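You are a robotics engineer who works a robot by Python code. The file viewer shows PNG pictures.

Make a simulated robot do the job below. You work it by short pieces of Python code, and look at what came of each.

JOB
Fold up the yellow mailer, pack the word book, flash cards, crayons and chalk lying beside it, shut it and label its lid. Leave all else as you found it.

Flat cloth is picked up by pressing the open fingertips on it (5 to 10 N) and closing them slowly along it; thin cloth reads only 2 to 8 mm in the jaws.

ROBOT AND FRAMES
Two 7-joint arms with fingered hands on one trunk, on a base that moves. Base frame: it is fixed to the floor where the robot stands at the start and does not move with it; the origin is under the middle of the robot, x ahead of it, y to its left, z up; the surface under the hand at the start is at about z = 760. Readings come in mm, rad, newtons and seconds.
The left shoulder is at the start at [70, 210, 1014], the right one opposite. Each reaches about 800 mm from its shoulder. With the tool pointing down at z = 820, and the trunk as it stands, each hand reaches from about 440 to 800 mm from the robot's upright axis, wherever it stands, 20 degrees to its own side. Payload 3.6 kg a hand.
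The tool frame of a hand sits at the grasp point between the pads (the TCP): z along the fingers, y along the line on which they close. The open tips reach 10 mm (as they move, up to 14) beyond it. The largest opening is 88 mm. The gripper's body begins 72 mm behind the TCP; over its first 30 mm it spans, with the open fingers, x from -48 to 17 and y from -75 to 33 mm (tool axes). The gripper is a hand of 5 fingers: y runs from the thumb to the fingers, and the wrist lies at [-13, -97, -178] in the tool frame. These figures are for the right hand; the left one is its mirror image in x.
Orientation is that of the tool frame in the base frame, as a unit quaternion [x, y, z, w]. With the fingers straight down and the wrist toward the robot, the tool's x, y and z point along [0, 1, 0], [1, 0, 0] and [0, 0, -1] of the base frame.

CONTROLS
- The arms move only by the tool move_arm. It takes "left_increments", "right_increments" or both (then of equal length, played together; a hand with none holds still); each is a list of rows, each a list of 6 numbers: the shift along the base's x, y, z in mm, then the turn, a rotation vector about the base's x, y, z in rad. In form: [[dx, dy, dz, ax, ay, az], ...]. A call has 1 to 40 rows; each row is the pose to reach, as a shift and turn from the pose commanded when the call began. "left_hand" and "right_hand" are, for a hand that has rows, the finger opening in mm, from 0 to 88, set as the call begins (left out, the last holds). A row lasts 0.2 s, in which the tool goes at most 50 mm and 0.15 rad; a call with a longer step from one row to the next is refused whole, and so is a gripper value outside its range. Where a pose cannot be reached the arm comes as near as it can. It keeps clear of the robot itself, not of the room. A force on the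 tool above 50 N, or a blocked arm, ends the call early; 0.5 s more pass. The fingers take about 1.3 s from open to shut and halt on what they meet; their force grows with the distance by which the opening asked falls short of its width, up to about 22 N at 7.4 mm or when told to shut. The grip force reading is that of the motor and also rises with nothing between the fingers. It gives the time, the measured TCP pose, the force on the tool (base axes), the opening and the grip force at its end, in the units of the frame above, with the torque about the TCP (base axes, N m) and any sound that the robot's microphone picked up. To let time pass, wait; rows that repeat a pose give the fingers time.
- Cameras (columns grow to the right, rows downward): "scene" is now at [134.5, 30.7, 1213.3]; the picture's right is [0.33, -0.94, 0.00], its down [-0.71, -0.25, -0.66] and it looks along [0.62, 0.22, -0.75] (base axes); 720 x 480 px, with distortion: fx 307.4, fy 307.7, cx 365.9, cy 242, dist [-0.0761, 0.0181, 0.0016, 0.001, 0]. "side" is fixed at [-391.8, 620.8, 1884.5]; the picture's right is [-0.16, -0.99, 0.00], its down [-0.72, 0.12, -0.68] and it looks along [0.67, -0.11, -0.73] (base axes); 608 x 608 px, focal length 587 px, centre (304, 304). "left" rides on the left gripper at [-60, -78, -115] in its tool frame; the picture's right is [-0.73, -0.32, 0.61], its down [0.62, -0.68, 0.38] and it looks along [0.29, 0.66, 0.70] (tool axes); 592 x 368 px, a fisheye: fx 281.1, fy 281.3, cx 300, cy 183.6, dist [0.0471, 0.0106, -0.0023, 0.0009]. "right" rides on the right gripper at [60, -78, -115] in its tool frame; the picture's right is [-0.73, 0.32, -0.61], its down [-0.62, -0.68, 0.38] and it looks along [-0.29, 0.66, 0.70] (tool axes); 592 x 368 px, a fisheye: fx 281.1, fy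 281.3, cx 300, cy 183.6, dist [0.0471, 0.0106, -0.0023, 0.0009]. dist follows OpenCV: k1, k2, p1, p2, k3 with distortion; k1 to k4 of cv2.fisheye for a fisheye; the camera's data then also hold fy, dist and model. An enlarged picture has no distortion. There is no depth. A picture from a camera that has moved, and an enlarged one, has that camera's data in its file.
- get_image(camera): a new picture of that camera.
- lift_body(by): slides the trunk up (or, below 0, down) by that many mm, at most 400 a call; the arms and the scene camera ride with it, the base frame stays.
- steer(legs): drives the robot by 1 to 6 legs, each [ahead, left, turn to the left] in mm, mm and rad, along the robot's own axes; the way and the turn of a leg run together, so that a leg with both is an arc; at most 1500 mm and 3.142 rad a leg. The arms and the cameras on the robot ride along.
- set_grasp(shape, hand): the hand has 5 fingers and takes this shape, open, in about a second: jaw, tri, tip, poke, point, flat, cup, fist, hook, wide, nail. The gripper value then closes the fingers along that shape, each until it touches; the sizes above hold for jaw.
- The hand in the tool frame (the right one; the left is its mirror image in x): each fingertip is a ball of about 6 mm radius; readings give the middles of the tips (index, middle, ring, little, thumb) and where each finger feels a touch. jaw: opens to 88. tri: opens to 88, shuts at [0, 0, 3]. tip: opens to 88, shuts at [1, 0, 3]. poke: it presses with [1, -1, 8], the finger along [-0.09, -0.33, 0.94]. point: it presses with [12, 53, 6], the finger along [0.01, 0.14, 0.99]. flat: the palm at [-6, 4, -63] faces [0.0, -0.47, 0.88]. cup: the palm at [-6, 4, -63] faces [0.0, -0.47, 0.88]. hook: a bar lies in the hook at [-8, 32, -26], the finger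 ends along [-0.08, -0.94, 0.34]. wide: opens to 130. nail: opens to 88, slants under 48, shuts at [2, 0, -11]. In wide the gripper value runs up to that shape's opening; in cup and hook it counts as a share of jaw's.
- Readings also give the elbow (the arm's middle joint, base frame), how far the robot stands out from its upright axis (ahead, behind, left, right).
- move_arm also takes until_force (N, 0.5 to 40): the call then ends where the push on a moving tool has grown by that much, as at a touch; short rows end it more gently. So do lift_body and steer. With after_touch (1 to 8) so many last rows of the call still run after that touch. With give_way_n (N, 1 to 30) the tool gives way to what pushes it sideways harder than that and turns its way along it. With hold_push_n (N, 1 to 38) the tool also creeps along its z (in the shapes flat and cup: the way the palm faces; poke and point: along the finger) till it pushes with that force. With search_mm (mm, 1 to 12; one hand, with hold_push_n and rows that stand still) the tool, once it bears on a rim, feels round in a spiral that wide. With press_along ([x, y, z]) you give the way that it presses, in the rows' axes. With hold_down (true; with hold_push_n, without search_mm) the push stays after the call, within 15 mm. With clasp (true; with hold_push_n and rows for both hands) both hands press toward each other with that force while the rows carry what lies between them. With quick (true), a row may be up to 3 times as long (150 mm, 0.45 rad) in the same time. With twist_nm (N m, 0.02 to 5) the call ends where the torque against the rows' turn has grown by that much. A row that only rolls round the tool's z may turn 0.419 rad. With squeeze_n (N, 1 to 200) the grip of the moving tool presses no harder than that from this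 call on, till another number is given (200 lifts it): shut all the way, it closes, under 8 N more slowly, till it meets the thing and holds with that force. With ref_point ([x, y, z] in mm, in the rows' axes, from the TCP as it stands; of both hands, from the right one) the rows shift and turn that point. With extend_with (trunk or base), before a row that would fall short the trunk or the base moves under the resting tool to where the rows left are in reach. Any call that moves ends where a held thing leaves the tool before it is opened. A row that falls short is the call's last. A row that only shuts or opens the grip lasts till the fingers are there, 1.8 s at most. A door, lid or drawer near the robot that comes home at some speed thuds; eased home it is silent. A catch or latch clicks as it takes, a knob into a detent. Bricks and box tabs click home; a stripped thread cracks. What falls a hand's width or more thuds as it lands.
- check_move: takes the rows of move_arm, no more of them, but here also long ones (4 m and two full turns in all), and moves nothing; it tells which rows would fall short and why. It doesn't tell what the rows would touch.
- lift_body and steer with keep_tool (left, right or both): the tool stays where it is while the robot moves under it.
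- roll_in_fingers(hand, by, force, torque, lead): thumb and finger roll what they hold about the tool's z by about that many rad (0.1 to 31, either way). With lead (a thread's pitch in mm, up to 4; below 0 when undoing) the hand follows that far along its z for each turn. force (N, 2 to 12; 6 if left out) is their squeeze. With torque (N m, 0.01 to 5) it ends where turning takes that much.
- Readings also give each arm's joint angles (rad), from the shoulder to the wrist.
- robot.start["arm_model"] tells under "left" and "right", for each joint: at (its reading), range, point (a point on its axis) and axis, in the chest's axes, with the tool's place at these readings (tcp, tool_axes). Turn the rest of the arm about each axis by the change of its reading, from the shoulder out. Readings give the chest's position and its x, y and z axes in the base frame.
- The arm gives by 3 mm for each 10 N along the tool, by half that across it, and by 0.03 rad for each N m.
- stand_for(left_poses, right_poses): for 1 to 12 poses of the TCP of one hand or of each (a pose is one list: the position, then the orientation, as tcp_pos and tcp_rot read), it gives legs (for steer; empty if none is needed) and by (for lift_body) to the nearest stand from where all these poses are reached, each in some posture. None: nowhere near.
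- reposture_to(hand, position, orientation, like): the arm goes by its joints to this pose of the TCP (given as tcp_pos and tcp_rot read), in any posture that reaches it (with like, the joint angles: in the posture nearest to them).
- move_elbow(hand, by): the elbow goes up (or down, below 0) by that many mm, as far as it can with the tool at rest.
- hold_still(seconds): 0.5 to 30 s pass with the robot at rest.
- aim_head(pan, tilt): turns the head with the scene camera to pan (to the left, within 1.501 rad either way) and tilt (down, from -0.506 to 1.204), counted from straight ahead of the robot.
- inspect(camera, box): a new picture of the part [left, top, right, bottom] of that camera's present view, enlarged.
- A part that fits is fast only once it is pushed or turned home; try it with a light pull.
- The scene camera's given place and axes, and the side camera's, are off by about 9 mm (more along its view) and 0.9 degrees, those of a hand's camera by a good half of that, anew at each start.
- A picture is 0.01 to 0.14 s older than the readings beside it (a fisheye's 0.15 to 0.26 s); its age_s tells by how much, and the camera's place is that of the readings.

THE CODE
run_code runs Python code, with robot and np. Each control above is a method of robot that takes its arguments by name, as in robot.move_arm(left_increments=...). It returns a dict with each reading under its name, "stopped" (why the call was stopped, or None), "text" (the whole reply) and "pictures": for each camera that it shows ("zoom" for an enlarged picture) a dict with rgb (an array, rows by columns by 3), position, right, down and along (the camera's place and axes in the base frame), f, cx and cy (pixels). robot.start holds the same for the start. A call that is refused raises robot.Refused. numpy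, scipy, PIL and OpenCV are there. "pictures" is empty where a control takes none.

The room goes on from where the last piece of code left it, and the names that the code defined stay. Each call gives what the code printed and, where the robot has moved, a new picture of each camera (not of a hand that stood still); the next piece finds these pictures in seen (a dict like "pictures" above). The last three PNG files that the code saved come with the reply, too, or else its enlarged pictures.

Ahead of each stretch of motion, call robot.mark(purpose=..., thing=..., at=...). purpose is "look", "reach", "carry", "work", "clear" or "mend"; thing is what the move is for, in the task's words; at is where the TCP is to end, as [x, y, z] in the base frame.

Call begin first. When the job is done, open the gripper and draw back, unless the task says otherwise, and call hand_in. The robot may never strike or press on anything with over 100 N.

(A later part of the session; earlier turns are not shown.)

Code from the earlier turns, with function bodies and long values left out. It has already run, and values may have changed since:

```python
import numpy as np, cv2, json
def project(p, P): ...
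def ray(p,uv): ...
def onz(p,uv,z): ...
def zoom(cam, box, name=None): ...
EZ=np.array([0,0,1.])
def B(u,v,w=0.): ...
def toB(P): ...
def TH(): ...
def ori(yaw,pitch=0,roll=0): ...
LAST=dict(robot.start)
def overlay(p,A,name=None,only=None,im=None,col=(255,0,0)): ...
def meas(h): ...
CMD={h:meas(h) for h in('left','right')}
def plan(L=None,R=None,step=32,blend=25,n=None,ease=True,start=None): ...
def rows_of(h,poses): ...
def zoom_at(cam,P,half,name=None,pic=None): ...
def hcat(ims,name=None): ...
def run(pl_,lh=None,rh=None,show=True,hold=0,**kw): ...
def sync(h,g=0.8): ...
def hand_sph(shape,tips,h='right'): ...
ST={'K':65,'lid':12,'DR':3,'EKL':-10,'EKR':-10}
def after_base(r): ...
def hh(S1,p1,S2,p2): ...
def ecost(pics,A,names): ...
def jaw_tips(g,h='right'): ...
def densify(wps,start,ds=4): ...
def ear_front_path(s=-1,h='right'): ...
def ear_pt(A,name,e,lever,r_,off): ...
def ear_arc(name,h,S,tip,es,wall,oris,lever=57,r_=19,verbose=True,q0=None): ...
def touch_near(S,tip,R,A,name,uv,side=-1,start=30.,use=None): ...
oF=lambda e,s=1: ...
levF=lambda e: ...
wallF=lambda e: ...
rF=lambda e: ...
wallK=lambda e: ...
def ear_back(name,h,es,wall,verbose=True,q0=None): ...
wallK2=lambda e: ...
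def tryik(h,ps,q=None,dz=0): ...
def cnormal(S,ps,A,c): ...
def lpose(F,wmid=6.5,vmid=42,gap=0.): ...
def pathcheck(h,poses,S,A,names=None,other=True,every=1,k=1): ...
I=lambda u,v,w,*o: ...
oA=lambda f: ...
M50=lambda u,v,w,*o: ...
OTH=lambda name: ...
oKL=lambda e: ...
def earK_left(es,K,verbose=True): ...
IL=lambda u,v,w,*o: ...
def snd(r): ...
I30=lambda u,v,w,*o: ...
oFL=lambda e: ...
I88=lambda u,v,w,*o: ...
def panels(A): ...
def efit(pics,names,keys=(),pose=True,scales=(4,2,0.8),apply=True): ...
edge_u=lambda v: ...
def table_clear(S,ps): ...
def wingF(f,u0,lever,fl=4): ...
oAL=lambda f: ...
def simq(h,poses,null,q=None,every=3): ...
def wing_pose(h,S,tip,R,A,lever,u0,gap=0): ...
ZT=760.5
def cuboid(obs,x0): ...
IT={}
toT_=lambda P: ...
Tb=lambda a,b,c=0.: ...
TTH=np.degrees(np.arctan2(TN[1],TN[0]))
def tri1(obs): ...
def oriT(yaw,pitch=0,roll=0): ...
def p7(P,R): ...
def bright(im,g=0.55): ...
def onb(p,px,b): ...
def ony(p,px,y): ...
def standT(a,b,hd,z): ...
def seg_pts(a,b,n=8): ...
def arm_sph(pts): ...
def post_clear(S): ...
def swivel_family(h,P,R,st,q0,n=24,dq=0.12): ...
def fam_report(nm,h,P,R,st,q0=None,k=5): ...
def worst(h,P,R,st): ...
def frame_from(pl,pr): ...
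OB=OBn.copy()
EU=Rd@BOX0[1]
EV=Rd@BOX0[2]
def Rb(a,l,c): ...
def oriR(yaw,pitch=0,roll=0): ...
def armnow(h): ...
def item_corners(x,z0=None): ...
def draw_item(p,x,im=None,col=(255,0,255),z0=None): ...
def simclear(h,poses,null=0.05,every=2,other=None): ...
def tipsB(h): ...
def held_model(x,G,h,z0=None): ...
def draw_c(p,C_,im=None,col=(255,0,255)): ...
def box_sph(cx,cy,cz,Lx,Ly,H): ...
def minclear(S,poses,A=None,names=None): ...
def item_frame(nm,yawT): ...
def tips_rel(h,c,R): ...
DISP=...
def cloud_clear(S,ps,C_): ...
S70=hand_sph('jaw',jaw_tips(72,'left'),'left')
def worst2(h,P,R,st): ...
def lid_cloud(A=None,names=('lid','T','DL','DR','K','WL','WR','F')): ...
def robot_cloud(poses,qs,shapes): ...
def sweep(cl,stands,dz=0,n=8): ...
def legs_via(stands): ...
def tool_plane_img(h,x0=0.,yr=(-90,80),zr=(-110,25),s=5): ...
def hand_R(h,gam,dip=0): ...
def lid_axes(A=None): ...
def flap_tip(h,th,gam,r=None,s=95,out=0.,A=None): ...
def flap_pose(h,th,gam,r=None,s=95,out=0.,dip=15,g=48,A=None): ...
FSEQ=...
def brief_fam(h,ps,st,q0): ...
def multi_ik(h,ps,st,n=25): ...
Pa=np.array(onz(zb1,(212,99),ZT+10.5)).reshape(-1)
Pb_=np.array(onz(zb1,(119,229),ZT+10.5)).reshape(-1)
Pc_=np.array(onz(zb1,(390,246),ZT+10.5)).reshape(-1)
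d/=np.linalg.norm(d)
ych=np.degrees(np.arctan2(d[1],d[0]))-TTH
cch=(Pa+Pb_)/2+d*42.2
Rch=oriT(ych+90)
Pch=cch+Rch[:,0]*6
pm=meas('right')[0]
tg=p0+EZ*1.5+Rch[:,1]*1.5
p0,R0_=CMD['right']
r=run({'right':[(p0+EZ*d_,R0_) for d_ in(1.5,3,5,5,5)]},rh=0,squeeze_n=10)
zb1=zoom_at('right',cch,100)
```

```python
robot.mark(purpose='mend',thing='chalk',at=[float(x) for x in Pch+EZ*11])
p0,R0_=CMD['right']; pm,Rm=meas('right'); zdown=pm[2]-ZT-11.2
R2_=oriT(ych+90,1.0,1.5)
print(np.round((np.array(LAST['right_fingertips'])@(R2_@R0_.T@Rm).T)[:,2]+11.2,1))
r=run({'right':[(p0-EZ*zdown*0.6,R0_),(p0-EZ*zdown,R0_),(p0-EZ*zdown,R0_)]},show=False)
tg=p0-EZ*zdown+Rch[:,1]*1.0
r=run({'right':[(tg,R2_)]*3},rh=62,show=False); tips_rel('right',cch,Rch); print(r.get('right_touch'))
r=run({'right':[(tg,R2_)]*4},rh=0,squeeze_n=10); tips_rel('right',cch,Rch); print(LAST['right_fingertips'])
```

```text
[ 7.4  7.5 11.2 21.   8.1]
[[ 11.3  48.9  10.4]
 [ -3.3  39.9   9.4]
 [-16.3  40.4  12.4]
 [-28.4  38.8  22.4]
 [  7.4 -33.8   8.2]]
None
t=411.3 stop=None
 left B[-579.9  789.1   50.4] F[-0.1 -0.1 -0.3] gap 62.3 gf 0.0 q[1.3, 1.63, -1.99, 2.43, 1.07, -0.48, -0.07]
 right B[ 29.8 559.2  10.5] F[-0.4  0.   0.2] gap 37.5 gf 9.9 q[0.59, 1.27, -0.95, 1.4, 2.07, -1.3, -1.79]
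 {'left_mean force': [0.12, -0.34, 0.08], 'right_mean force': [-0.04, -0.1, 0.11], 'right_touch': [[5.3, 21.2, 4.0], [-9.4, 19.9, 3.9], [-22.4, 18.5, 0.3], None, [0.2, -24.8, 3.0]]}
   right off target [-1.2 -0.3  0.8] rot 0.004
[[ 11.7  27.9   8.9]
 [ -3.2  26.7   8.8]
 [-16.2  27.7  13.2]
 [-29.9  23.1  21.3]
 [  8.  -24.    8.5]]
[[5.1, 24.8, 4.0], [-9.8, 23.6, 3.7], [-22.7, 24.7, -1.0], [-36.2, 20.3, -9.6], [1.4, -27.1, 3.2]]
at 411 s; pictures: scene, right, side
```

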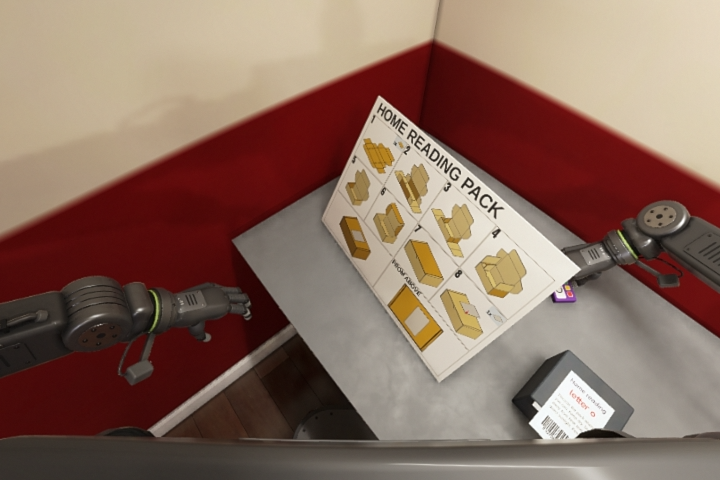

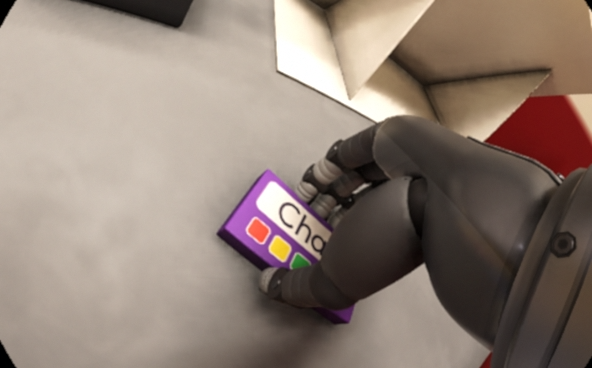

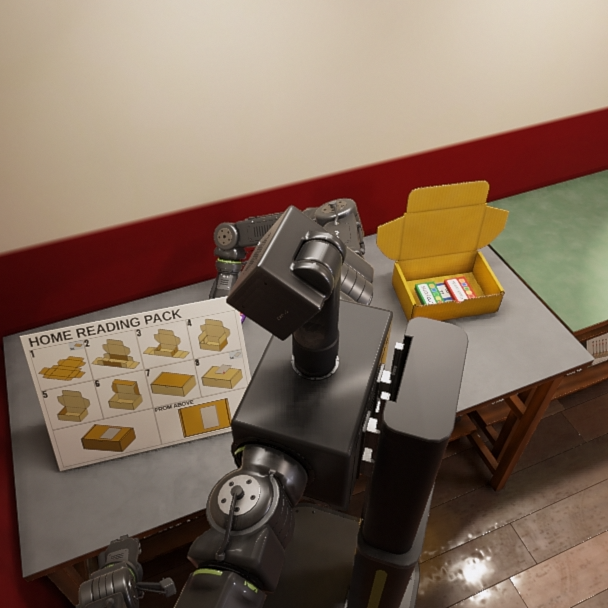

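```python
GCH=meas('right'); p0,R0_=CMD['right']
zA=zoom('right',[200,150,380,330])
robot.mark(purpose='carry',thing='chalk',at=[float(x) for x in B(-12,39,30)])
PKR2=(Rb(295,-400,88),oriR(62))
pl_=plan(R=[(p0+EZ*22,R0_),PKR2],step=30,blend=12)
Sh=hand_sph('jaw',LAST['right_fingertips']); print([cloud_clear(Sh,ps,DISP) for ps in pl_['right'][-3:]])
r=run(pl_); armnow('right'); print(LAST['right_fingertips'],snd(r))
if not r['stopped']:
    r=robot.lift_body(by=82); after_base(r)
zB=zoom('right',[200,150,380,330]); hcat([bright(zA['rgb'],0.8),bright(zB['rgb'],0.8)],'c3_ch8.png')
cl=robot_cloud({h:meas(h) for h in('left','right')},{h:np.array(LAST[h+'_joint angles']) for h in('left','right')},{'left':S70,'right':Sh})
sweep(cl,[(-170,350,19),(-191,160,-12)],dz=0,n=5)
```

```text
['71 index5', '61 index6', '56 index6']
t=413.4 stop=None
 left B[-579.8  789.    50.4] F[0.6 0.3 0.2] gap 62.3 gf 0.2 q[1.3, 1.63, -1.99, 2.42, 1.07, -0.48, -0.07]
 right B[-23.3 472.   86.5] F[-0.2 -0.2 -0.3] gap 38.0 gf 9.9 q[0.46, 1.94, -1.17, 2.06, 2.54, -0.6, -1.64]
 {'right_touch': [[6.6, 21.6, 4.4], [-9.2, 19.8, 2.6], [-23.2, 18.4, -0.2], None, [-0.2, -24.3, 3.2]]}
   right off target [-1.  -2.4  0.2] rot 0.006
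right tcp [393.3 518.8  88.2] elbow [309.3 258.8 465.9] poster 168 chest z 1142.4
[[5.1, 24.8, 4.0], [-9.3, 24.0, 2.6], [-21.8, 22.1, -0.1], [-36.2, 20.3, -9.6], [-0.6, -28.0, 2.1]] []
t=415.0 stop=None
 left B[-580.   788.2  131.6] F[-0.3 -0.8  0.4] gap 62.3 gf 0.0 q[1.28, 1.63, -1.96, 2.43, 1.08, -0.48, -0.07]
 right B[-22.5 472.8 167.3] F[-0.1 -0.2  0. ] gap 37.7 gf 9.7 q[0.47, 1.94, -1.18, 2.06, 2.54, -0.6, -1.64]
 {'right_touch': [[5.0, 21.5, 3.6], [-9.3, 19.5, 3.5], [-22.9, 18.9, -0.8], None, [-0.1, -24.9, 2.0]]}
left e0 m0.09 [1.0, 1.6, -1.7, 2.4, 1.1, -0.5, -0.1] elbow [-438.   958.9  451.3]
right e0 m0.45 [1.0, 1.9, -1.5, 2.1, 2.3, -0.7, -1.4] elbow [293.6 233.2 502.8]
[-106.  516.] 43 left post 219 box 744 disp 411 | right post 178 box 139 disp 101 base front 152 trestle 544
[-115.  472.] 37 left post 186 box 682 disp 349 | right post 256 box 81 disp 110 base front 142 trestle 484
[-129.  430.] 31 left post 157 box 620 disp 288 | right post 338 box 53 disp 169 base front 127 trestle 427
[-147.  389.] 25 left post 133 box 558 disp 230 | right post 423 box 81 disp 244 base front 105 trestle 373
[-170.  350.] 19 left post 115 box 497 disp 177 | right post 507 box 83 disp 323 base front 78 trestle 324
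[-166.  312.] 13 left post 82 box 424 disp 111 | right post 580 box 84 disp 403 base front 75 trestle 272
[-166.  273.] 7 left post 101 box 351 disp 62 | right post 630 box 91 disp 481 base front 67 trestle 223
[-170.  234.] 0 left post 144 box 278 disp 53 | right post 683 box 144 disp 557 base front 53 trestle 178
[-179.  197.] -6 left post 172 box 207 disp 69 | right post 735 box 216 disp 620 base front 53 trestle 141
[-191.  160.] -12 left post 201 box 144 disp 91 | right post 787 box 294 disp 665 base front 49 trestle 116
at 415 s; pictures: scene, right, left, side, c3_ch8.png
```

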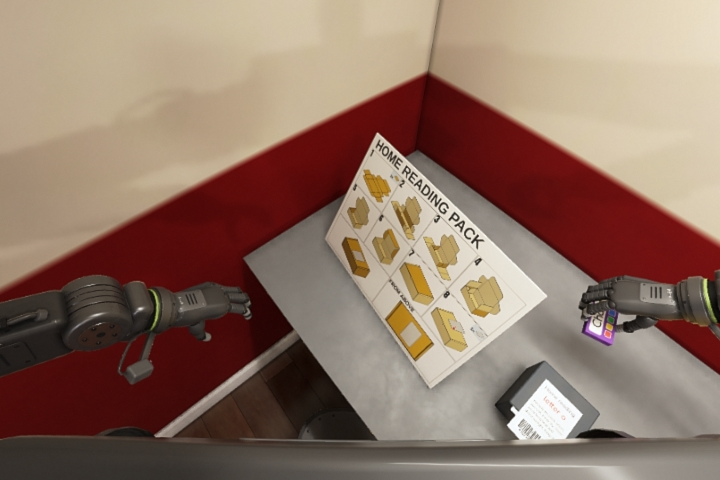

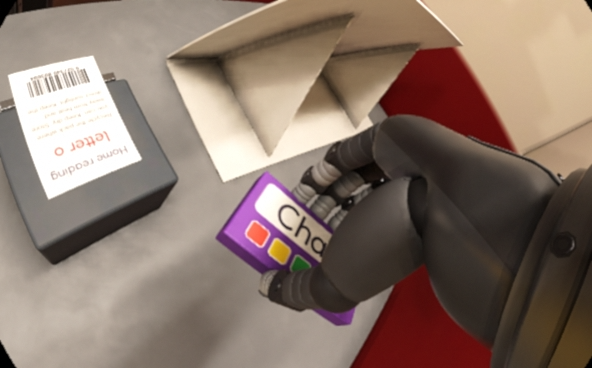

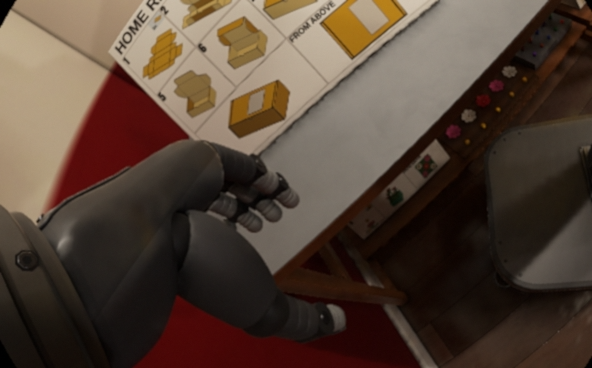

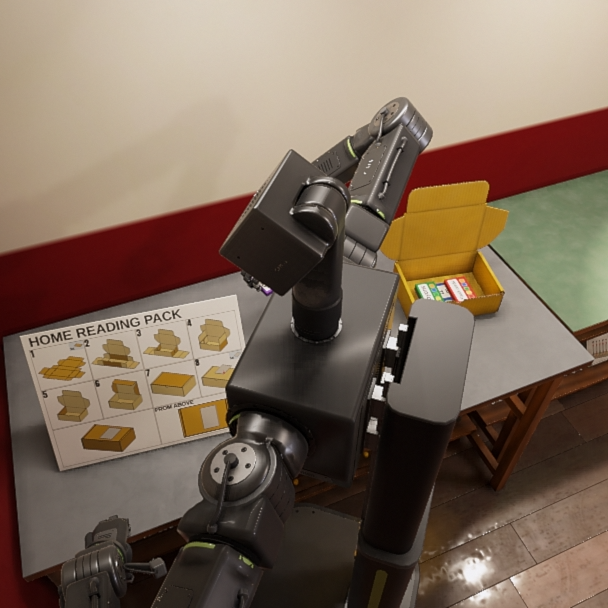

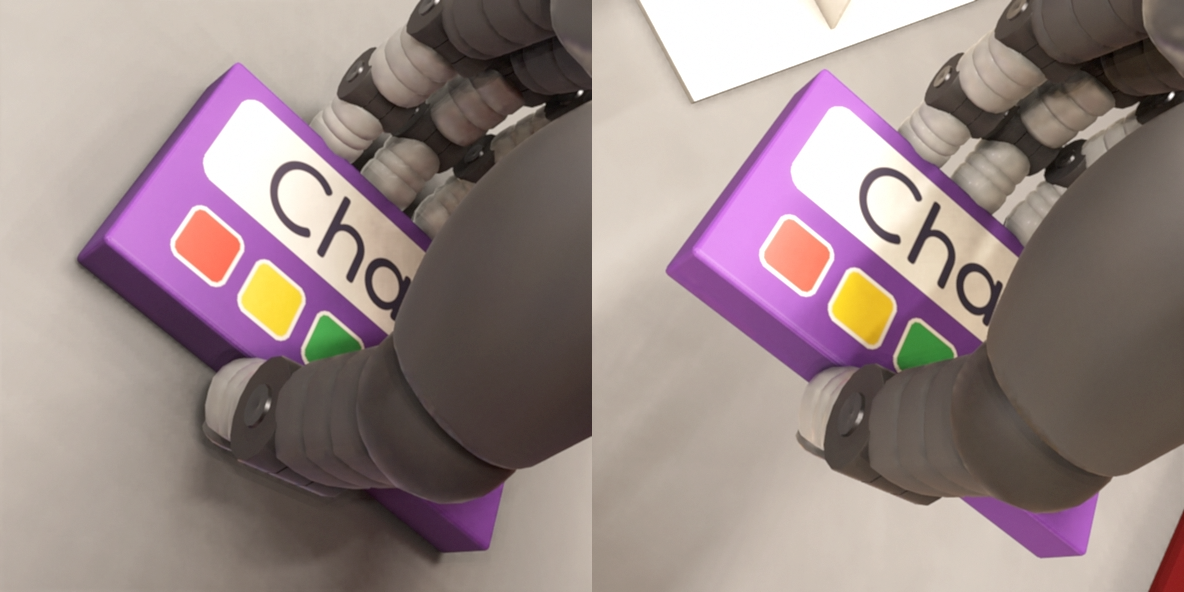

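```python
lgs=legs_via([(-170,350,19),(-191,160,-12)]); print(lgs)
r=robot.steer(legs=lgs); after_base(r); print(snd(r))
x,y,hd=LAST['robot x, y, heading']; print('axis',toT_([x,y,ZT]),np.degrees(hd)-TTH,LAST['chest position'])
V=[zoom_at('scene',B(0,0,90),95)]
efit(V,['K','F','lid','T','DL','DR','WL','WR','SL','SR'],keys=('K','lid','F'),pose=True)
zB=zoom('right',[200,150,380,330]); hcat([overlay(V[0],ST),bright(zB['rgb'],0.8)],'c3_fit3.png'); print(toT_(OB),np.degrees(TH())-TTH)
```

```text
[[-177.14967674438637, -137.26965926580985, -0.5240386555969841], [-32.96061819954341, -190.68090576198543, -0.5410520681182422]]
t=418.8 stop=None
 left B[-222.9  240.6  131.2] F[-1.   0.4  0.4] gap 62.3 gf 0.1 q[1.28, 1.63, -1.96, 2.43, 1.08, -0.48, -0.08]
 right B[-222.5 -401.5  167.7] F[-0.8  0.8 -0.1] gap 37.8 gf 9.8 q[0.47, 1.94, -1.17, 2.07, 2.54, -0.6, -1.64]
 {'right_touch': [[4.9, 20.9, 2.5], [-9.9, 20.4, 3.1], [-22.2, 18.0, 0.1], None, [-0.4, -23.5, 3.1]]}
[]
axis [-189.1  155.2    0. ] -11.708323016450375 [104.0, 60.5, 1222.4]
efit {'du': 1.51, 'dv': -0.24, 'dth': -0.09, 'K': 88.14, 'lid': -2.23, 'F': 81.69} inliers 226/308
[319.8  51.7   1.7] -12.040932510150018
at 419 s; pictures: scene, right, left, side, c3_fit3.png
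```

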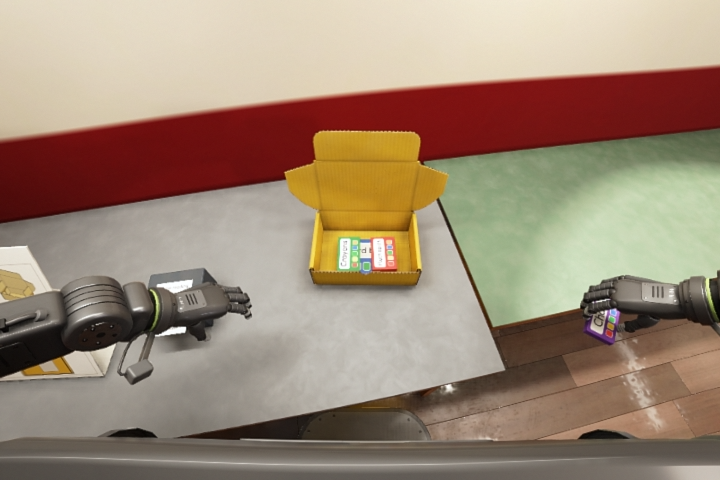

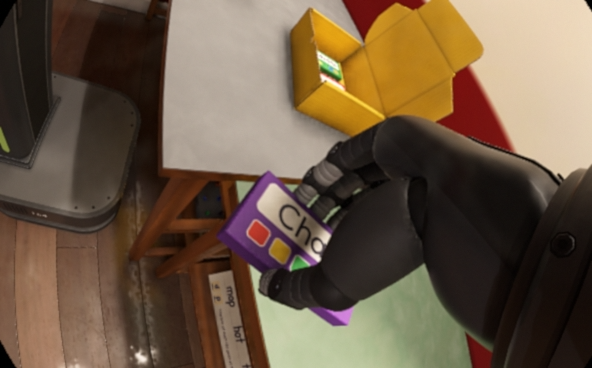

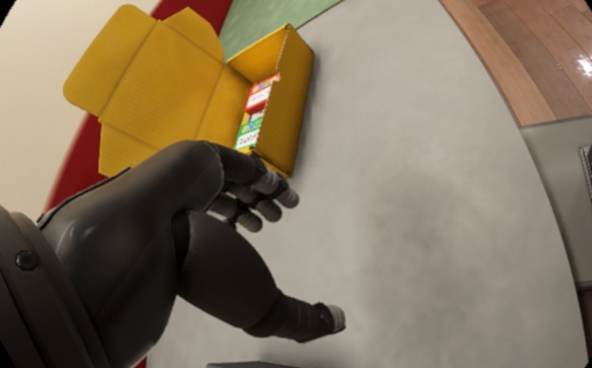

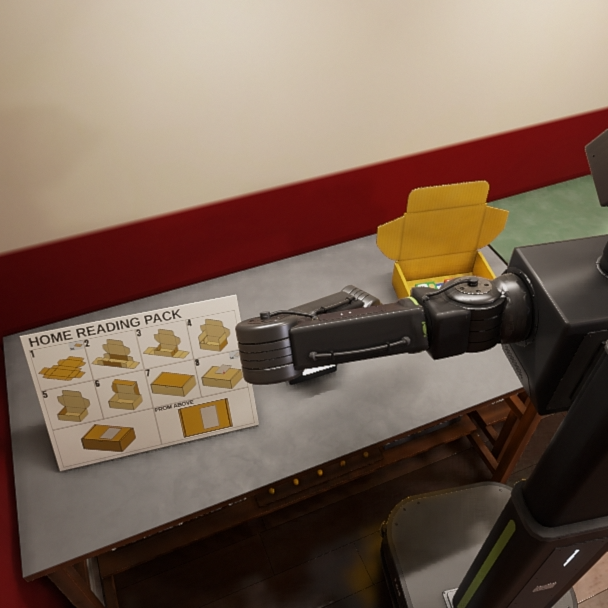

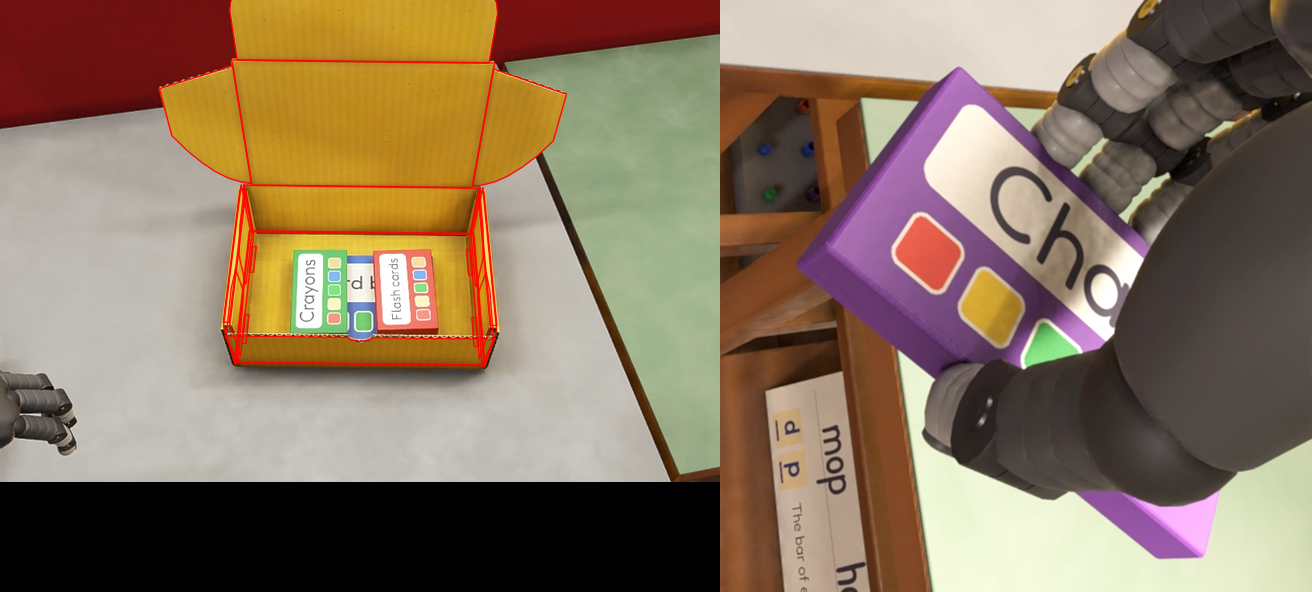

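```python
V=[zoom_at('scene',B(0,0,90),95),zoom_at('right',B(20,0,110),100),zoom_at('left',B(20,0,110),125)]
ST.update(K=85.5,F=85.3,lid=-0.3)
efit(V,['K','F','lid','T','DL','DR','WL','WR','SL','SR'],keys=('K','lid','F','T','DL','DR'),pose=True); print(toT_(OB),np.degrees(TH())-TTH)
hcat([overlay(v_,ST) for v_ in V],'c3_fit4.png')
def on_toolz(pic,px,h,z_):
    p,Rm=meas(h); o=(pic['position']-p)@Rm; d=ray(pic,px)[0]@Rm; return o+d*(z_-o[2])/d[2]
c1=on_toolz(zB,(961-720,67),'right',0.5); c2=on_toolz(zB,(824-720,250),'right',0.5); c3=on_toolz(zB,(1203-720,552),'right',0.5); print(c1,c2,c3,np.linalg.norm(c1-c2),np.linalg.norm(c3-c2))
chc=(c1+c3)/2; ang=np.degrees(np.arctan2(*(c2-c3)[[1,0]])); print(chc,ang)
for px in ((293,250),(347,250),(291,331),(347,331)): print(toB(onz(V[0],px,OB[2]+19)))
```

```text
efit {'du': -5.71, 'dv': 0.72, 'dth': 0.3, 'K': 84.51, 'lid': 2.78, 'F': 86.64, 'T': -0.22, 'DL': 0.73, 'DR': 2.9} inliers 523/924
[314.4  53.6   1.7] -11.738021981053897
[32.3 24.3  0.5] [ 35.8 -20.2   0.5] [-48.6 -25.4   0.5] 44.669297792719284 84.64008855104717
[-8.2 -0.5  0.5] 3.511312749923614
[[46.  67.9 19. ]]
[[46.5 13.4 19. ]]
[[-46.1  64.7  19. ]]
[[-45.7  11.9  19. ]]
at 419 s; pictures: c3_fit4.png
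```

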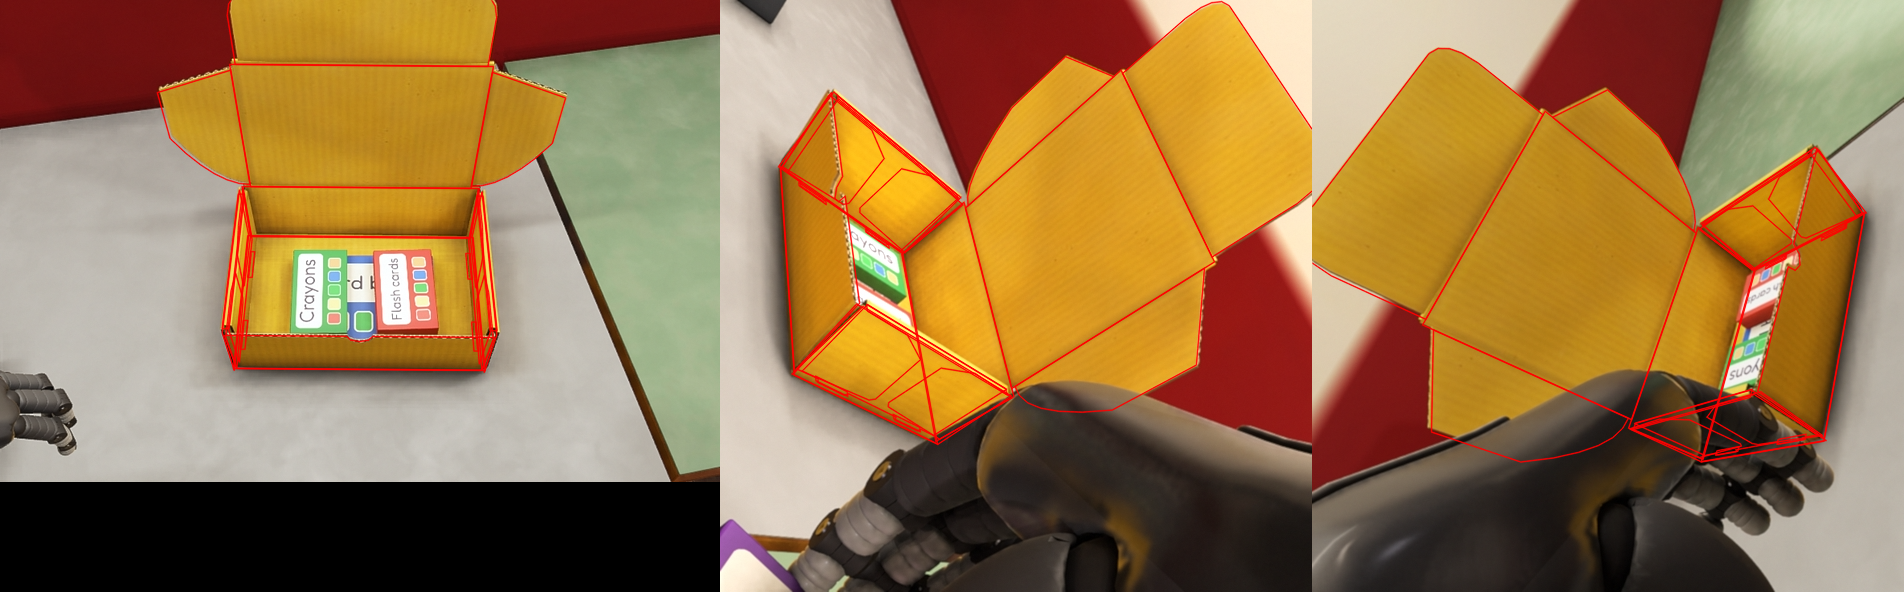

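```python
R92=ori(92); Sch=box_sph(-8.2,-0.5,6.3,84.6,44.6,11.8)
wR=[(B(-90,-200,140),ori(78)),(B(-18,-20,112),R92),(B(-12,40,88),R92),(B(-12,40,38),R92)]
pl_=plan(R=wR,step=34,blend=24)
minclear(Sch,pl_['right'][5:]); minclear(Sh,pl_['right'][5:]); simclear('right',pl_['right'],every=5)
robot.mark(purpose='carry',thing='chalk',at=[float(x) for x in B(-12,40,33)])
r=run(pl_); print(LAST['right_fingertips'],snd(r))
if not r['stopped']:
    p0,R0_=CMD['right']
    r=run({'right':[(p0-EZ*d,R0_) for d in(2,4,6,8,10,12)]},until_force=2.0)
    print(toB(tipsB('right')))
```

```text
0:WR 155 | 1:WR 126 | 2:WR 99 | 3:WR 73 | 4:WR 52 | 5:SR 41 | 6:SR 37 | 7:F 35 | 8:F 37 | 9:F 38 | 10:F 35 | 11:F 33 | 12:F 32 | 13:F 32 | 14:floor 26
0:WR 145 | 1:WR 118 | 2:WR 93 | 3:WR 69 | 4:SR 51 | 5:SR 44 | 6:SR 40 | 7:SR 36 | 8:IR 49 | 9:T 48 | 10:T 43 | 11:IL 36 | 12:IL 25 | 13:IL 23 | 14:IL 23
0 [26.0, -286.0, 168.0] e0 m0.43 [0.6, 1.9, -1.2, 2.1, 2.4, -0.6, -1.5] elbow [-258.0, -355.0, 522.0] poster 790
5 [126.0, -184.0, 151.0] e0 m0.44 [0.7, 1.4, -1.1, 2.1, 1.8, -0.8, -0.9] elbow [-172.0, -372.0, 416.0] poster 790
10 [227.0, -62.0, 131.0] e0 m0.44 [0.9, 0.9, -1.2, 1.8, 1.6, -1.0, -0.7] elbow [-34.0, -319.0, 342.0] poster 704
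15 [304.0, 72.0, 99.0] e0 m0.47 [1.1, 0.4, -1.4, 1.4, 1.6, -0.9, -0.8] elbow [75.0, -206.0, 328.0] poster 568
19 [311.0, 95.0, 40.0] e0 m0.53 [1.0, 0.2, -1.4, 1.1, 1.6, -0.9, -0.9] elbow [77.0, -165.0, 299.0] poster 551
t=423.9 stop=None
 left B[-217.4  242.9  132.2] F[0.4 0.8 0.4] gap 62.3 gf 0.1 q[1.28, 1.63, -1.97, 2.43, 1.07, -0.48, -0.07]
 right B[-9.7 37.7 38.6] F[-0.1  0.3  0.2] gap 37.3 gf 9.9 q[0.81, 0.22, -1.09, 1.17, 1.31, -1.07, -0.96]
 {'right_touch': [[5.8, 21.4, 2.8], [-8.6, 20.3, 4.1], [-23.4, 18.7, 1.7], None, [0.5, -24.8, 3.0]]}
   right off target [ 2.3 -2.3  0.6] rot 0.004
[[6.3, 24.8, 4.3], [-9.0, 24.0, 4.1], [-22.9, 23.8, 0.3], [-36.2, 20.3, -9.6], [0.0, -28.0, 3.1]] []
t=425.3 stop=stopped in row 5 (right hand): the force on the tool changed by as much as was asked; the commanded pose now lies on the row's line, as far along as the tool got
 left B[-217.3  242.9  132.1] F[0.2 0.5 0.6] gap 62.3 gf 0.1 q[1.28, 1.63, -1.97, 2.43, 1.07, -0.48, -0.07]
 right B[-10.3  41.3  32.9] F[-0.  -0.3  1.5] gap 37.5 gf 9.8 q[0.81, 0.21, -1.09, 1.15, 1.31, -1.06, -0.97]
 {'right_touch': [[5.8, 21.0, 3.1], [-9.9, 20.1, 2.5], [-22.8, 19.7, 0.5], None, [0.2, -25.6, 2.7]]}
   right off target [1.7 1.3 6.9] rot 0.004
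[[-17.2  64.7  29.3]
 [ -1.9  65.5  30. ]
 [ 11.8  65.9  32.7]
 [ 25.2  62.8  42.6]
 [ -9.   12.1  30.4]]
at 425 s; pictures: scene, right, side
```

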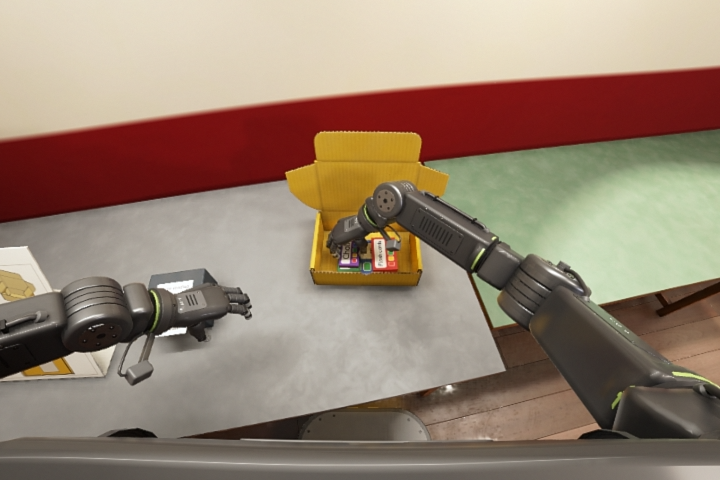

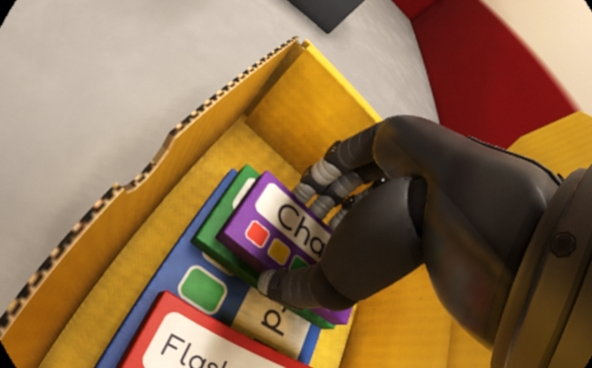

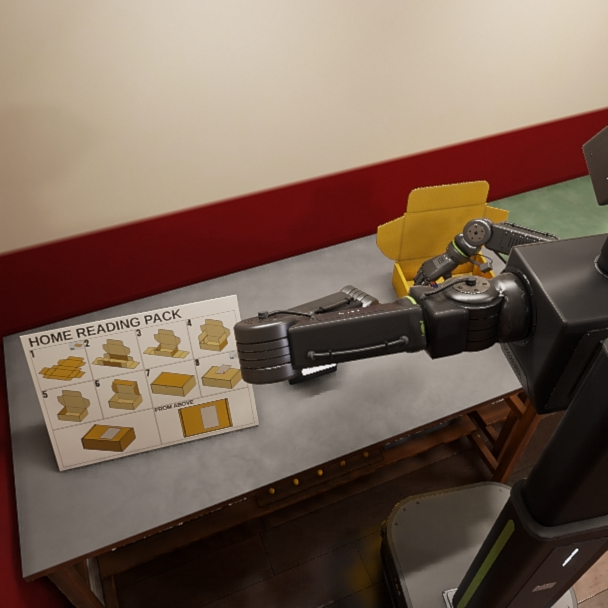

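```python
DIP0=35
def dipf(th): return np.interp(th,[0,60,135],[DIP0,DIP0,22])
PRE={h:flap_pose(h,1,60,out=16,dip=DIP0,g=54) for h in('left','right')}
p0,R0_=CMD['right']; sync('left',1.0)
wR=[(p0+EZ*40,R0_),(B(-25,10,115),ori(85)),(B(-30,-150,165),ori(10,10,10)),(PRE['right'][0]-EU*60-EV*22,PRE['right'][1]),PRE['right']]
wL=[(B(-110,250,165),ori(0,10,-10)),(PRE['left'][0]-EU*60+EV*22,PRE['left'][1]),PRE['left']]
pl_=plan(L=wL,R=wR,step=38,blend=25); print(len(pl_['left']))
S54={h:hand_sph('jaw',jaw_tips(54,h),h) for h in('left','right')}
full={h:pl_[h]+[flap_pose(h,*f_,dip=dipf(f_[0]),g=54) for f_ in FSEQ] for h in pl_}
for h in pl_:
    minclear(S54[h],pl_[h]); 
    for nl in (0.0,0.05,0.3): simq(h,full[h],nl)
simclear('left',full['left'],every=4)
print([cloud_clear(S54['left'],ps,DISP) for ps in pl_['left'][::3]])
print([hh(S54['left'],a_,S54['right'],b_) for a_,b_ in list(zip(full['left'],full['right']))[::4]])
r=robot.check_move(left_increments=rows_of('left',full['left'][-40:]),right_increments=rows_of('right',full['right'][-40:])); print(r['text'][:600])
```

```text
31
0:WL 150 | 1:WL 148 | 2:WL 146 | 3:WL 144 | 4:WL 142 | 5:WL 139 | 6:WL 138 | 7:WL 138 | 8:WL 139 | 9:WL 141 | 10:WL 144 | 11:WL 148 | 12:WL 152 | 13:WL 150 | 14:WL 144 | 15:WL 139 | 16:DL 131 | 17:DL 123 | 18:DL 116 | 19:DL 109 | 20:DL 103 | 21:DL 98 | 22:DL 93 | 23:DL 80 | 24:DL 66 | 25:DL 53 | 26:DL 38 | 27:DL 24 | 28:DL 15 | 29:DL 13 | 30:DL 13
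null 0.0 min|q6| 0.18 q4max 2.43 q5 -0.5..1.1 q7 -0.0..3.0 end [0.9, 0.8, -1.4, 1.6, -0.5, -0.2, 3.0]
null 0.05 min|q6| 0.32 q4max 2.43 q5 -0.3..1.1 q7 -0.0..2.2 end [0.5, 0.6, -0.7, 1.6, 0.9, -0.3, 1.2]
null 0.3 min|q6| 0.34 q4max 2.43 q5 -0.3..1.0 q7 -0.0..1.8 end [0.5, 0.6, -0.7, 1.6, 0.9, -0.3, 1.1]
0:IL 17 | 1:IL 21 | 2:IL 36 | 3:F 56 | 4:F 57 | 5:F 57 | 6:F 57 | 7:F 57 | 8:SR 55 | 9:SR 55 | 10:SR 57 | 11:SR 60 | 12:DR 63 | 13:DR 64 | 14:DR 65 | 15:DR 61 | 16:DR 55 | 17:DR 52 | 18:DR 48 | 19:DR 45 | 20:DR 45 | 21:DR 48 | 22:DR 54 | 23:DR 62 | 24:DR 59 | 25:DR 54 | 26:DR 46 | 27:DR 31 | 28:DR 18 | 29:DR 14 | 30:DR 14
null 0.0 min|q6| 0.31 q4max 2.17 q5 -0.4..1.3 q7 -0.9..1.7 end [0.5, 0.7, -0.8, 1.6, 0.9, -0.3, 1.3]
null 0.05 min|q6| 0.33 q4max 2.17 q5 -0.4..1.4 q7 -0.9..2.0 end [0.5, 0.6, -0.7, 1.6, 0.9, -0.3, 1.2]
null 0.3 min|q6| 0.35 q4max 2.17 q5 -0.4..1.5 q7 -0.9..1.8 end [0.5, 0.6, -0.7, 1.6, 0.9, -0.4, 1.2]
0 [154.0, 335.0, 135.0] e0 m0.09 [1.1, 1.6, -1.8, 2.4, 1.1, -0.5, -0.0] elbow [-12.0, 648.0, 452.0] poster 202
4 [183.0, 331.0, 144.0] e0 m0.09 [0.9, 1.6, -1.6, 2.4, 0.7, -0.4, 0.5] elbow [-6.0, 647.0, 454.0] poster 201
8 [222.0, 326.0, 156.0] e0 m0.09 [0.8, 1.6, -1.5, 2.4, 0.3, -0.6, 1.2] elbow [8.0, 643.0, 444.0] poster 200
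12 [261.0, 320.0, 167.0] e0 m0.10 [0.8, 1.5, -1.4, 2.4, 0.2, -0.8, 1.6] elbow [29.0, 634.0, 423.0] poster 184
16 [309.0, 307.0, 168.0] e0 m0.21 [0.7, 1.3, -1.2, 2.3, 0.1, -0.9, 2.0] elbow [46.0, 621.0, 394.0] poster 158
20 [358.0, 294.0, 170.0] e0 m0.34 [0.5, 1.2, -1.0, 2.2, -0.0, -1.0, 2.2] elbow [55.0, 598.0, 342.0] poster 137
24 [406.0, 281.0, 171.0] e0 m0.36 [0.2, 0.8, -0.5, 2.0, -0.1, -1.1, 2.1] elbow [33.0, 533.0, 243.0] poster 149
28 [459.0, 253.0, 172.0] e0 m0.40 [0.3, 0.4, -0.3, 1.8, -0.2, -1.0, 1.9] elbow [41.0, 435.0, 192.0] poster 197
32 [455.0, 230.0, 172.0] e0 m0.40 [0.2, 0.2, -0.2, 1.8, -0.3, -1.0, 1.8] elbow [29.0, 390.0, 177.0] poster 237
36 [406.0, 194.0, 174.0] e0 m0.46 [0.1, 0.2, -0.2, 2.0, -0.2, -0.9, 1.6] elbow [-12.0, 385.0, 164.0] poster 259
40 [418.0, 130.0, 174.0] e0 m0.91 [0.5, 0.6, -0.7, 1.6, 0.9, -0.3, 1.2] elbow [92.0, 486.0, 246.0] poster 144
['93 thumb0', '95 thumb0', '97 thumb0', '105 thumb0', '116 ring6', '113 little6', '115 little6', '125 little6', '129 palm10', '154 palm11', '177 palm12']
['205 middle4/index1', '207 middle3/index3', '264 index4/index3', '289 camera/camera', '297 camera/camera', '319 camera/camera', '345 camera/camera', '328 camera/camera', '278 camera/camera', '223 camera/camera', '157 thumb0/thumb0']
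every row is in reach
left fingertips at the last pose, as now bent (base frame): [[735.0, 191.0, 937.0], [733.0, 196.0, 923.0], [730.0, 204.0, 911.0], [727.0, 218.0, 904.0], [662.0, 170.0, 932.0]]
right fingertips at the last pose, as now bent (base frame): [[732.0, -3.0, 939.0], [731.0, -9.0, 925.0], [729.0, -17.0, 913.0], [722.0, -30.0, 905.0], [680.0, 6.0, 933.0]]
at 425 s; pictures: scene, side
```

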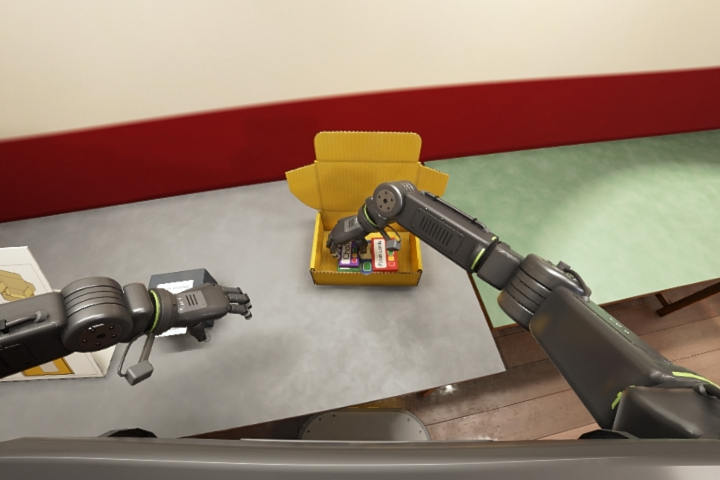

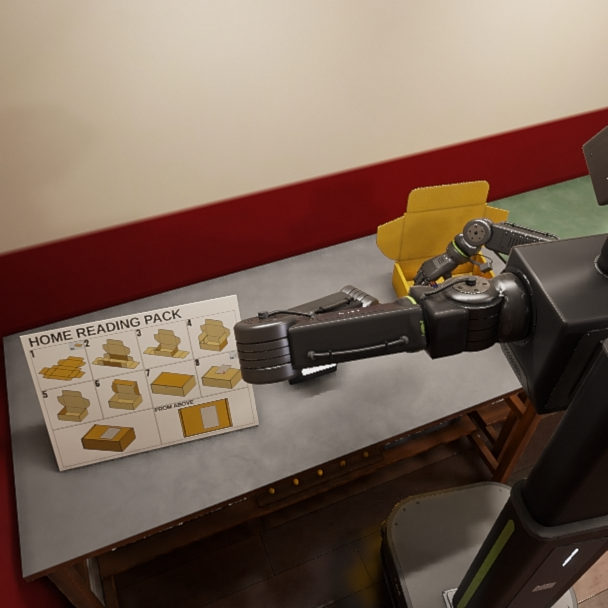

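```python
robot.mark(purpose='reach',thing="mailer's dust flaps",at=[float(x) for x in PRE['right'][0]])
pl2_={h:[CMD[h]]*2+ps for h,ps in pl_.items()}
r=run(pl2_,lh=54,rh=54,squeeze_n=200); print(snd(r))
for h in('left','right'): armnow(h); print(LAST[h+'_fingertips'][4],toB(tipsB(h)[4]),toB(flap_tip(h,1,60,out=16)))
V=[zoom_at('scene',B(30,0,110),105),zoom('right',[60,0,428,368]),zoom('left',[164,0,532,368])]
hcat([overlay(v_,ST) for v_ in V[1:]],'c3_f1.png'); hcat([overlay(V[0],ST)],'c3_f1s.png')
```

```text
t=433.3 stop=None
 left B[116.6 216.3 168.5] F[-0.3  0.  -0.1] gap 54.8 gf 0.0 q[0.91, 0.83, -1.33, 1.75, -0.03, -1.09, 2.7]
 right B[ 120.5 -217.7  169.4] F[ 0.5  0.4 -0.3] gap 55.0 gf 0.2 q[0.26, 0.21, -0.19, 1.75, -0.23, -0.97, 1.69]
   left off target [-0.9 -2.6 -1.4] rot 0.004
   right off target [ 3.   1.2 -0.5] rot 0.003
[]
left tcp [472.5 241.7 170.2] elbow [141.9 514.2 328.5] poster 124 chest z 1222.7
[0.0, -32.4, 3.7] [102.9 186.8 166.3] [102.1 189.3 168.9]
right tcp [ 388.  -184.1  171.1] elbow [ -72.  -142.7  178.5] poster 721 chest z 1222.7
[-0.8, -34.2, 3.0] [ 105.1 -187.1  167.1] [ 102.1 -189.3  168.9]
at 433 s; pictures: scene, right, left, side, c3_f1.png, c3_f1s.png
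```

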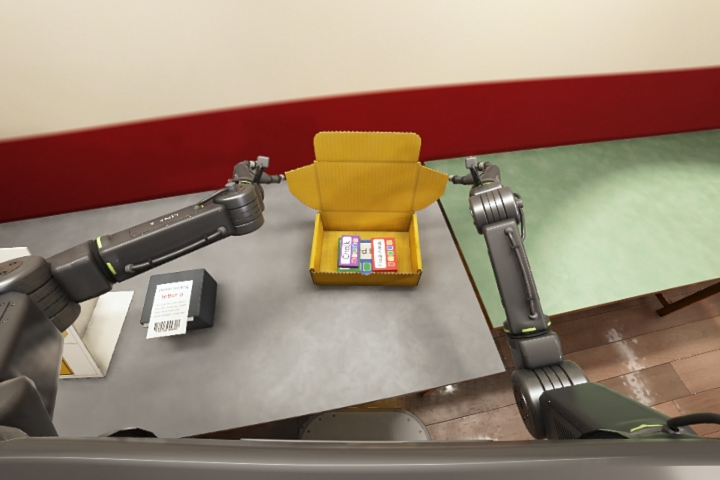

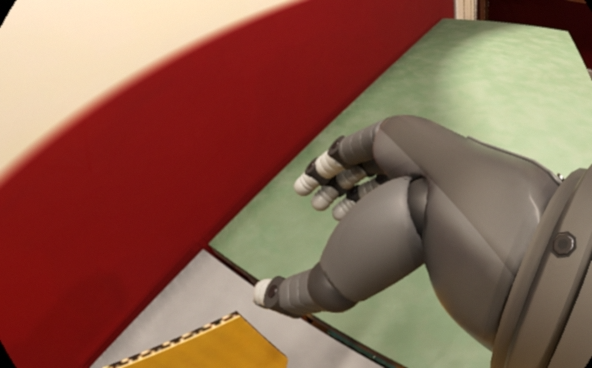

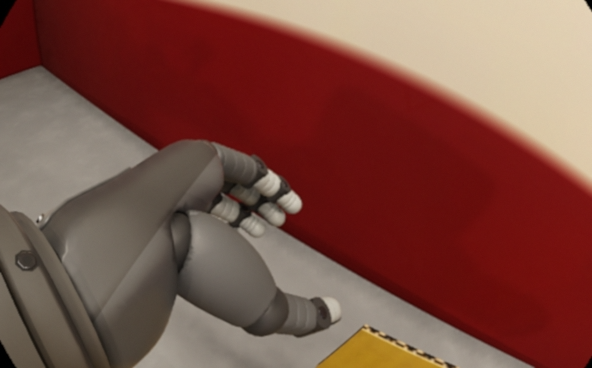

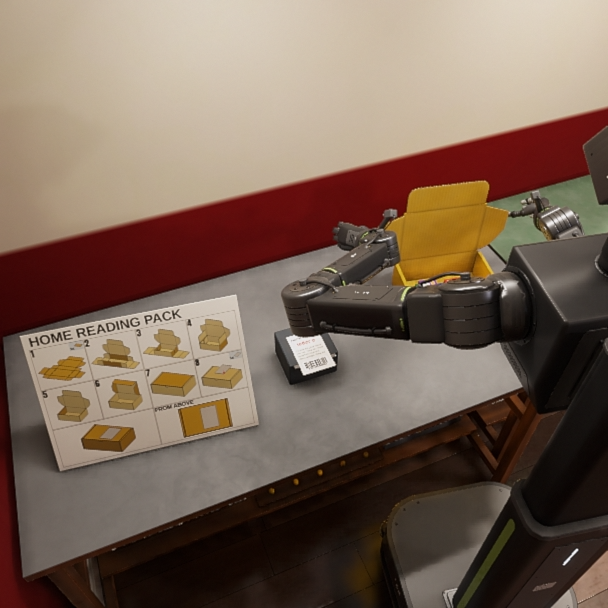

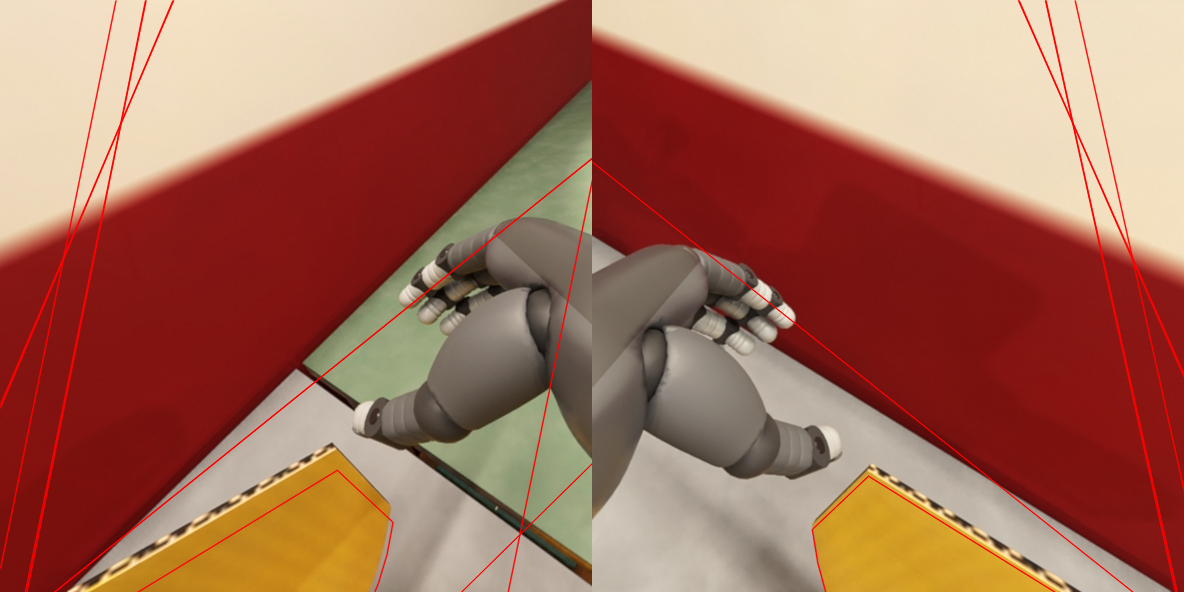

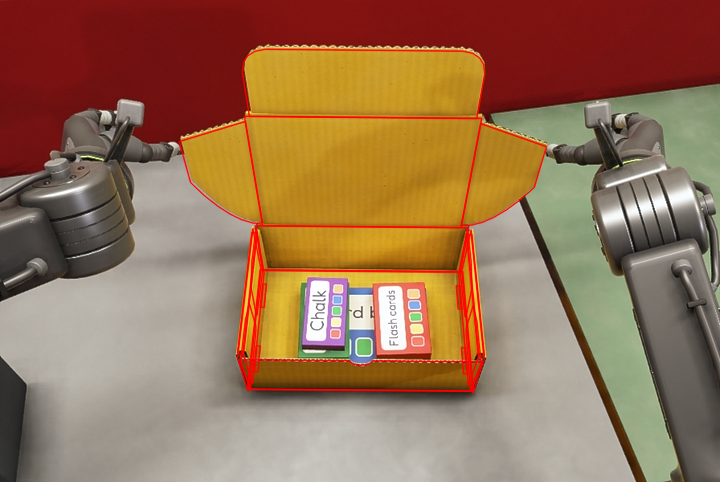

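```python
Pn=panels(ST); print(np.round(Pn['DR'][0],1))
def onv(p,px,v):
    d=ray(p,px)[0]; o=p['position']; t=(v-(o-OB)@EV)/(d@EV); return toB(o+t*d)
for nm,pic,pxs,spx,sg_ in (('R',V[1],[(334,447),(390,504)],[(547,146),(536,187)],-1),('L',V[2],[(279,468),(220,527)],[(180,142),(192,183)],1)):
    for px,sp,w_ in zip(pxs,spx,(194.2,140.1)):
        print(nm,'on w',toB(onz(pic,px,OB[2]+w_)),'on v',onv(pic,px,sg_*172.7),'tri',toB(tri1([(pic,px),(V[0],sp)])))
for h,sp in (('right',(549,149)),('left',(178,147))):
    print(h,'thumb px',project(V[0],tipsB(h)[4]),'hand cam',project(V[1 if h=='right' else 2],tipsB(h)[4]))
zt1=zoom_at('scene',tipsB('right')[4],24); zt2=zoom_at('scene',tipsB('left')[4],24)
ims=[]
for z_,h in((zt2,'left'),(zt1,'right')):
    im=bright(z_['rgb'],0.8).copy(); u_=project(z_,tipsB(h)[4])[0]; cv2.circle(im,(int(u_[0]),int(u_[1])),int(6*z_['f']/np.linalg.norm(tipsB(h)[4]-z_['position'])),(0,255,0),1); ims.append(im)
hcat(ims,'c3_f2.png')
```

```text
[[  83.1 -107.5   76.9]
 [  82.6 -117.9   78.8]
 [  82.3 -128.9   84. ]
 [  82.2 -139.9   92.8]
 [  82.2 -150.9  105. ]
 [  82.4 -161.9  120.5]
 [  82.7 -172.6  139.5]
 [  85.3 -172.6  193.5]
 [  89.7 -107.5  217.3]]
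R on w [[  91.4 -175.3  194.2]] on v [ 108.2 -172.7  168.9] tri [  94.9 -175.3  186.7]
R on w [[  88.3 -175.6  140.1]] on v [ 106.3 -172.7   93.7] tri [  90.3 -176.   133. ]
L on w [[ 89.9 173.4 194.2]] on v [ 92.8 172.7 189.6] tri [ 92.  173.1 189.6]
L on w [[ 85.5 173.4 140.1]] on v [ 88.3 172.7 132.6] tri [ 87.3 172.7 136.2]
right thumb px [[552.1 151.8]] hand cam [[368.2 427.5]]
left thumb px [[173.3 150.6]] hand cam [[237.7 444.2]]
at 433 s; pictures: c3_f2.png
```

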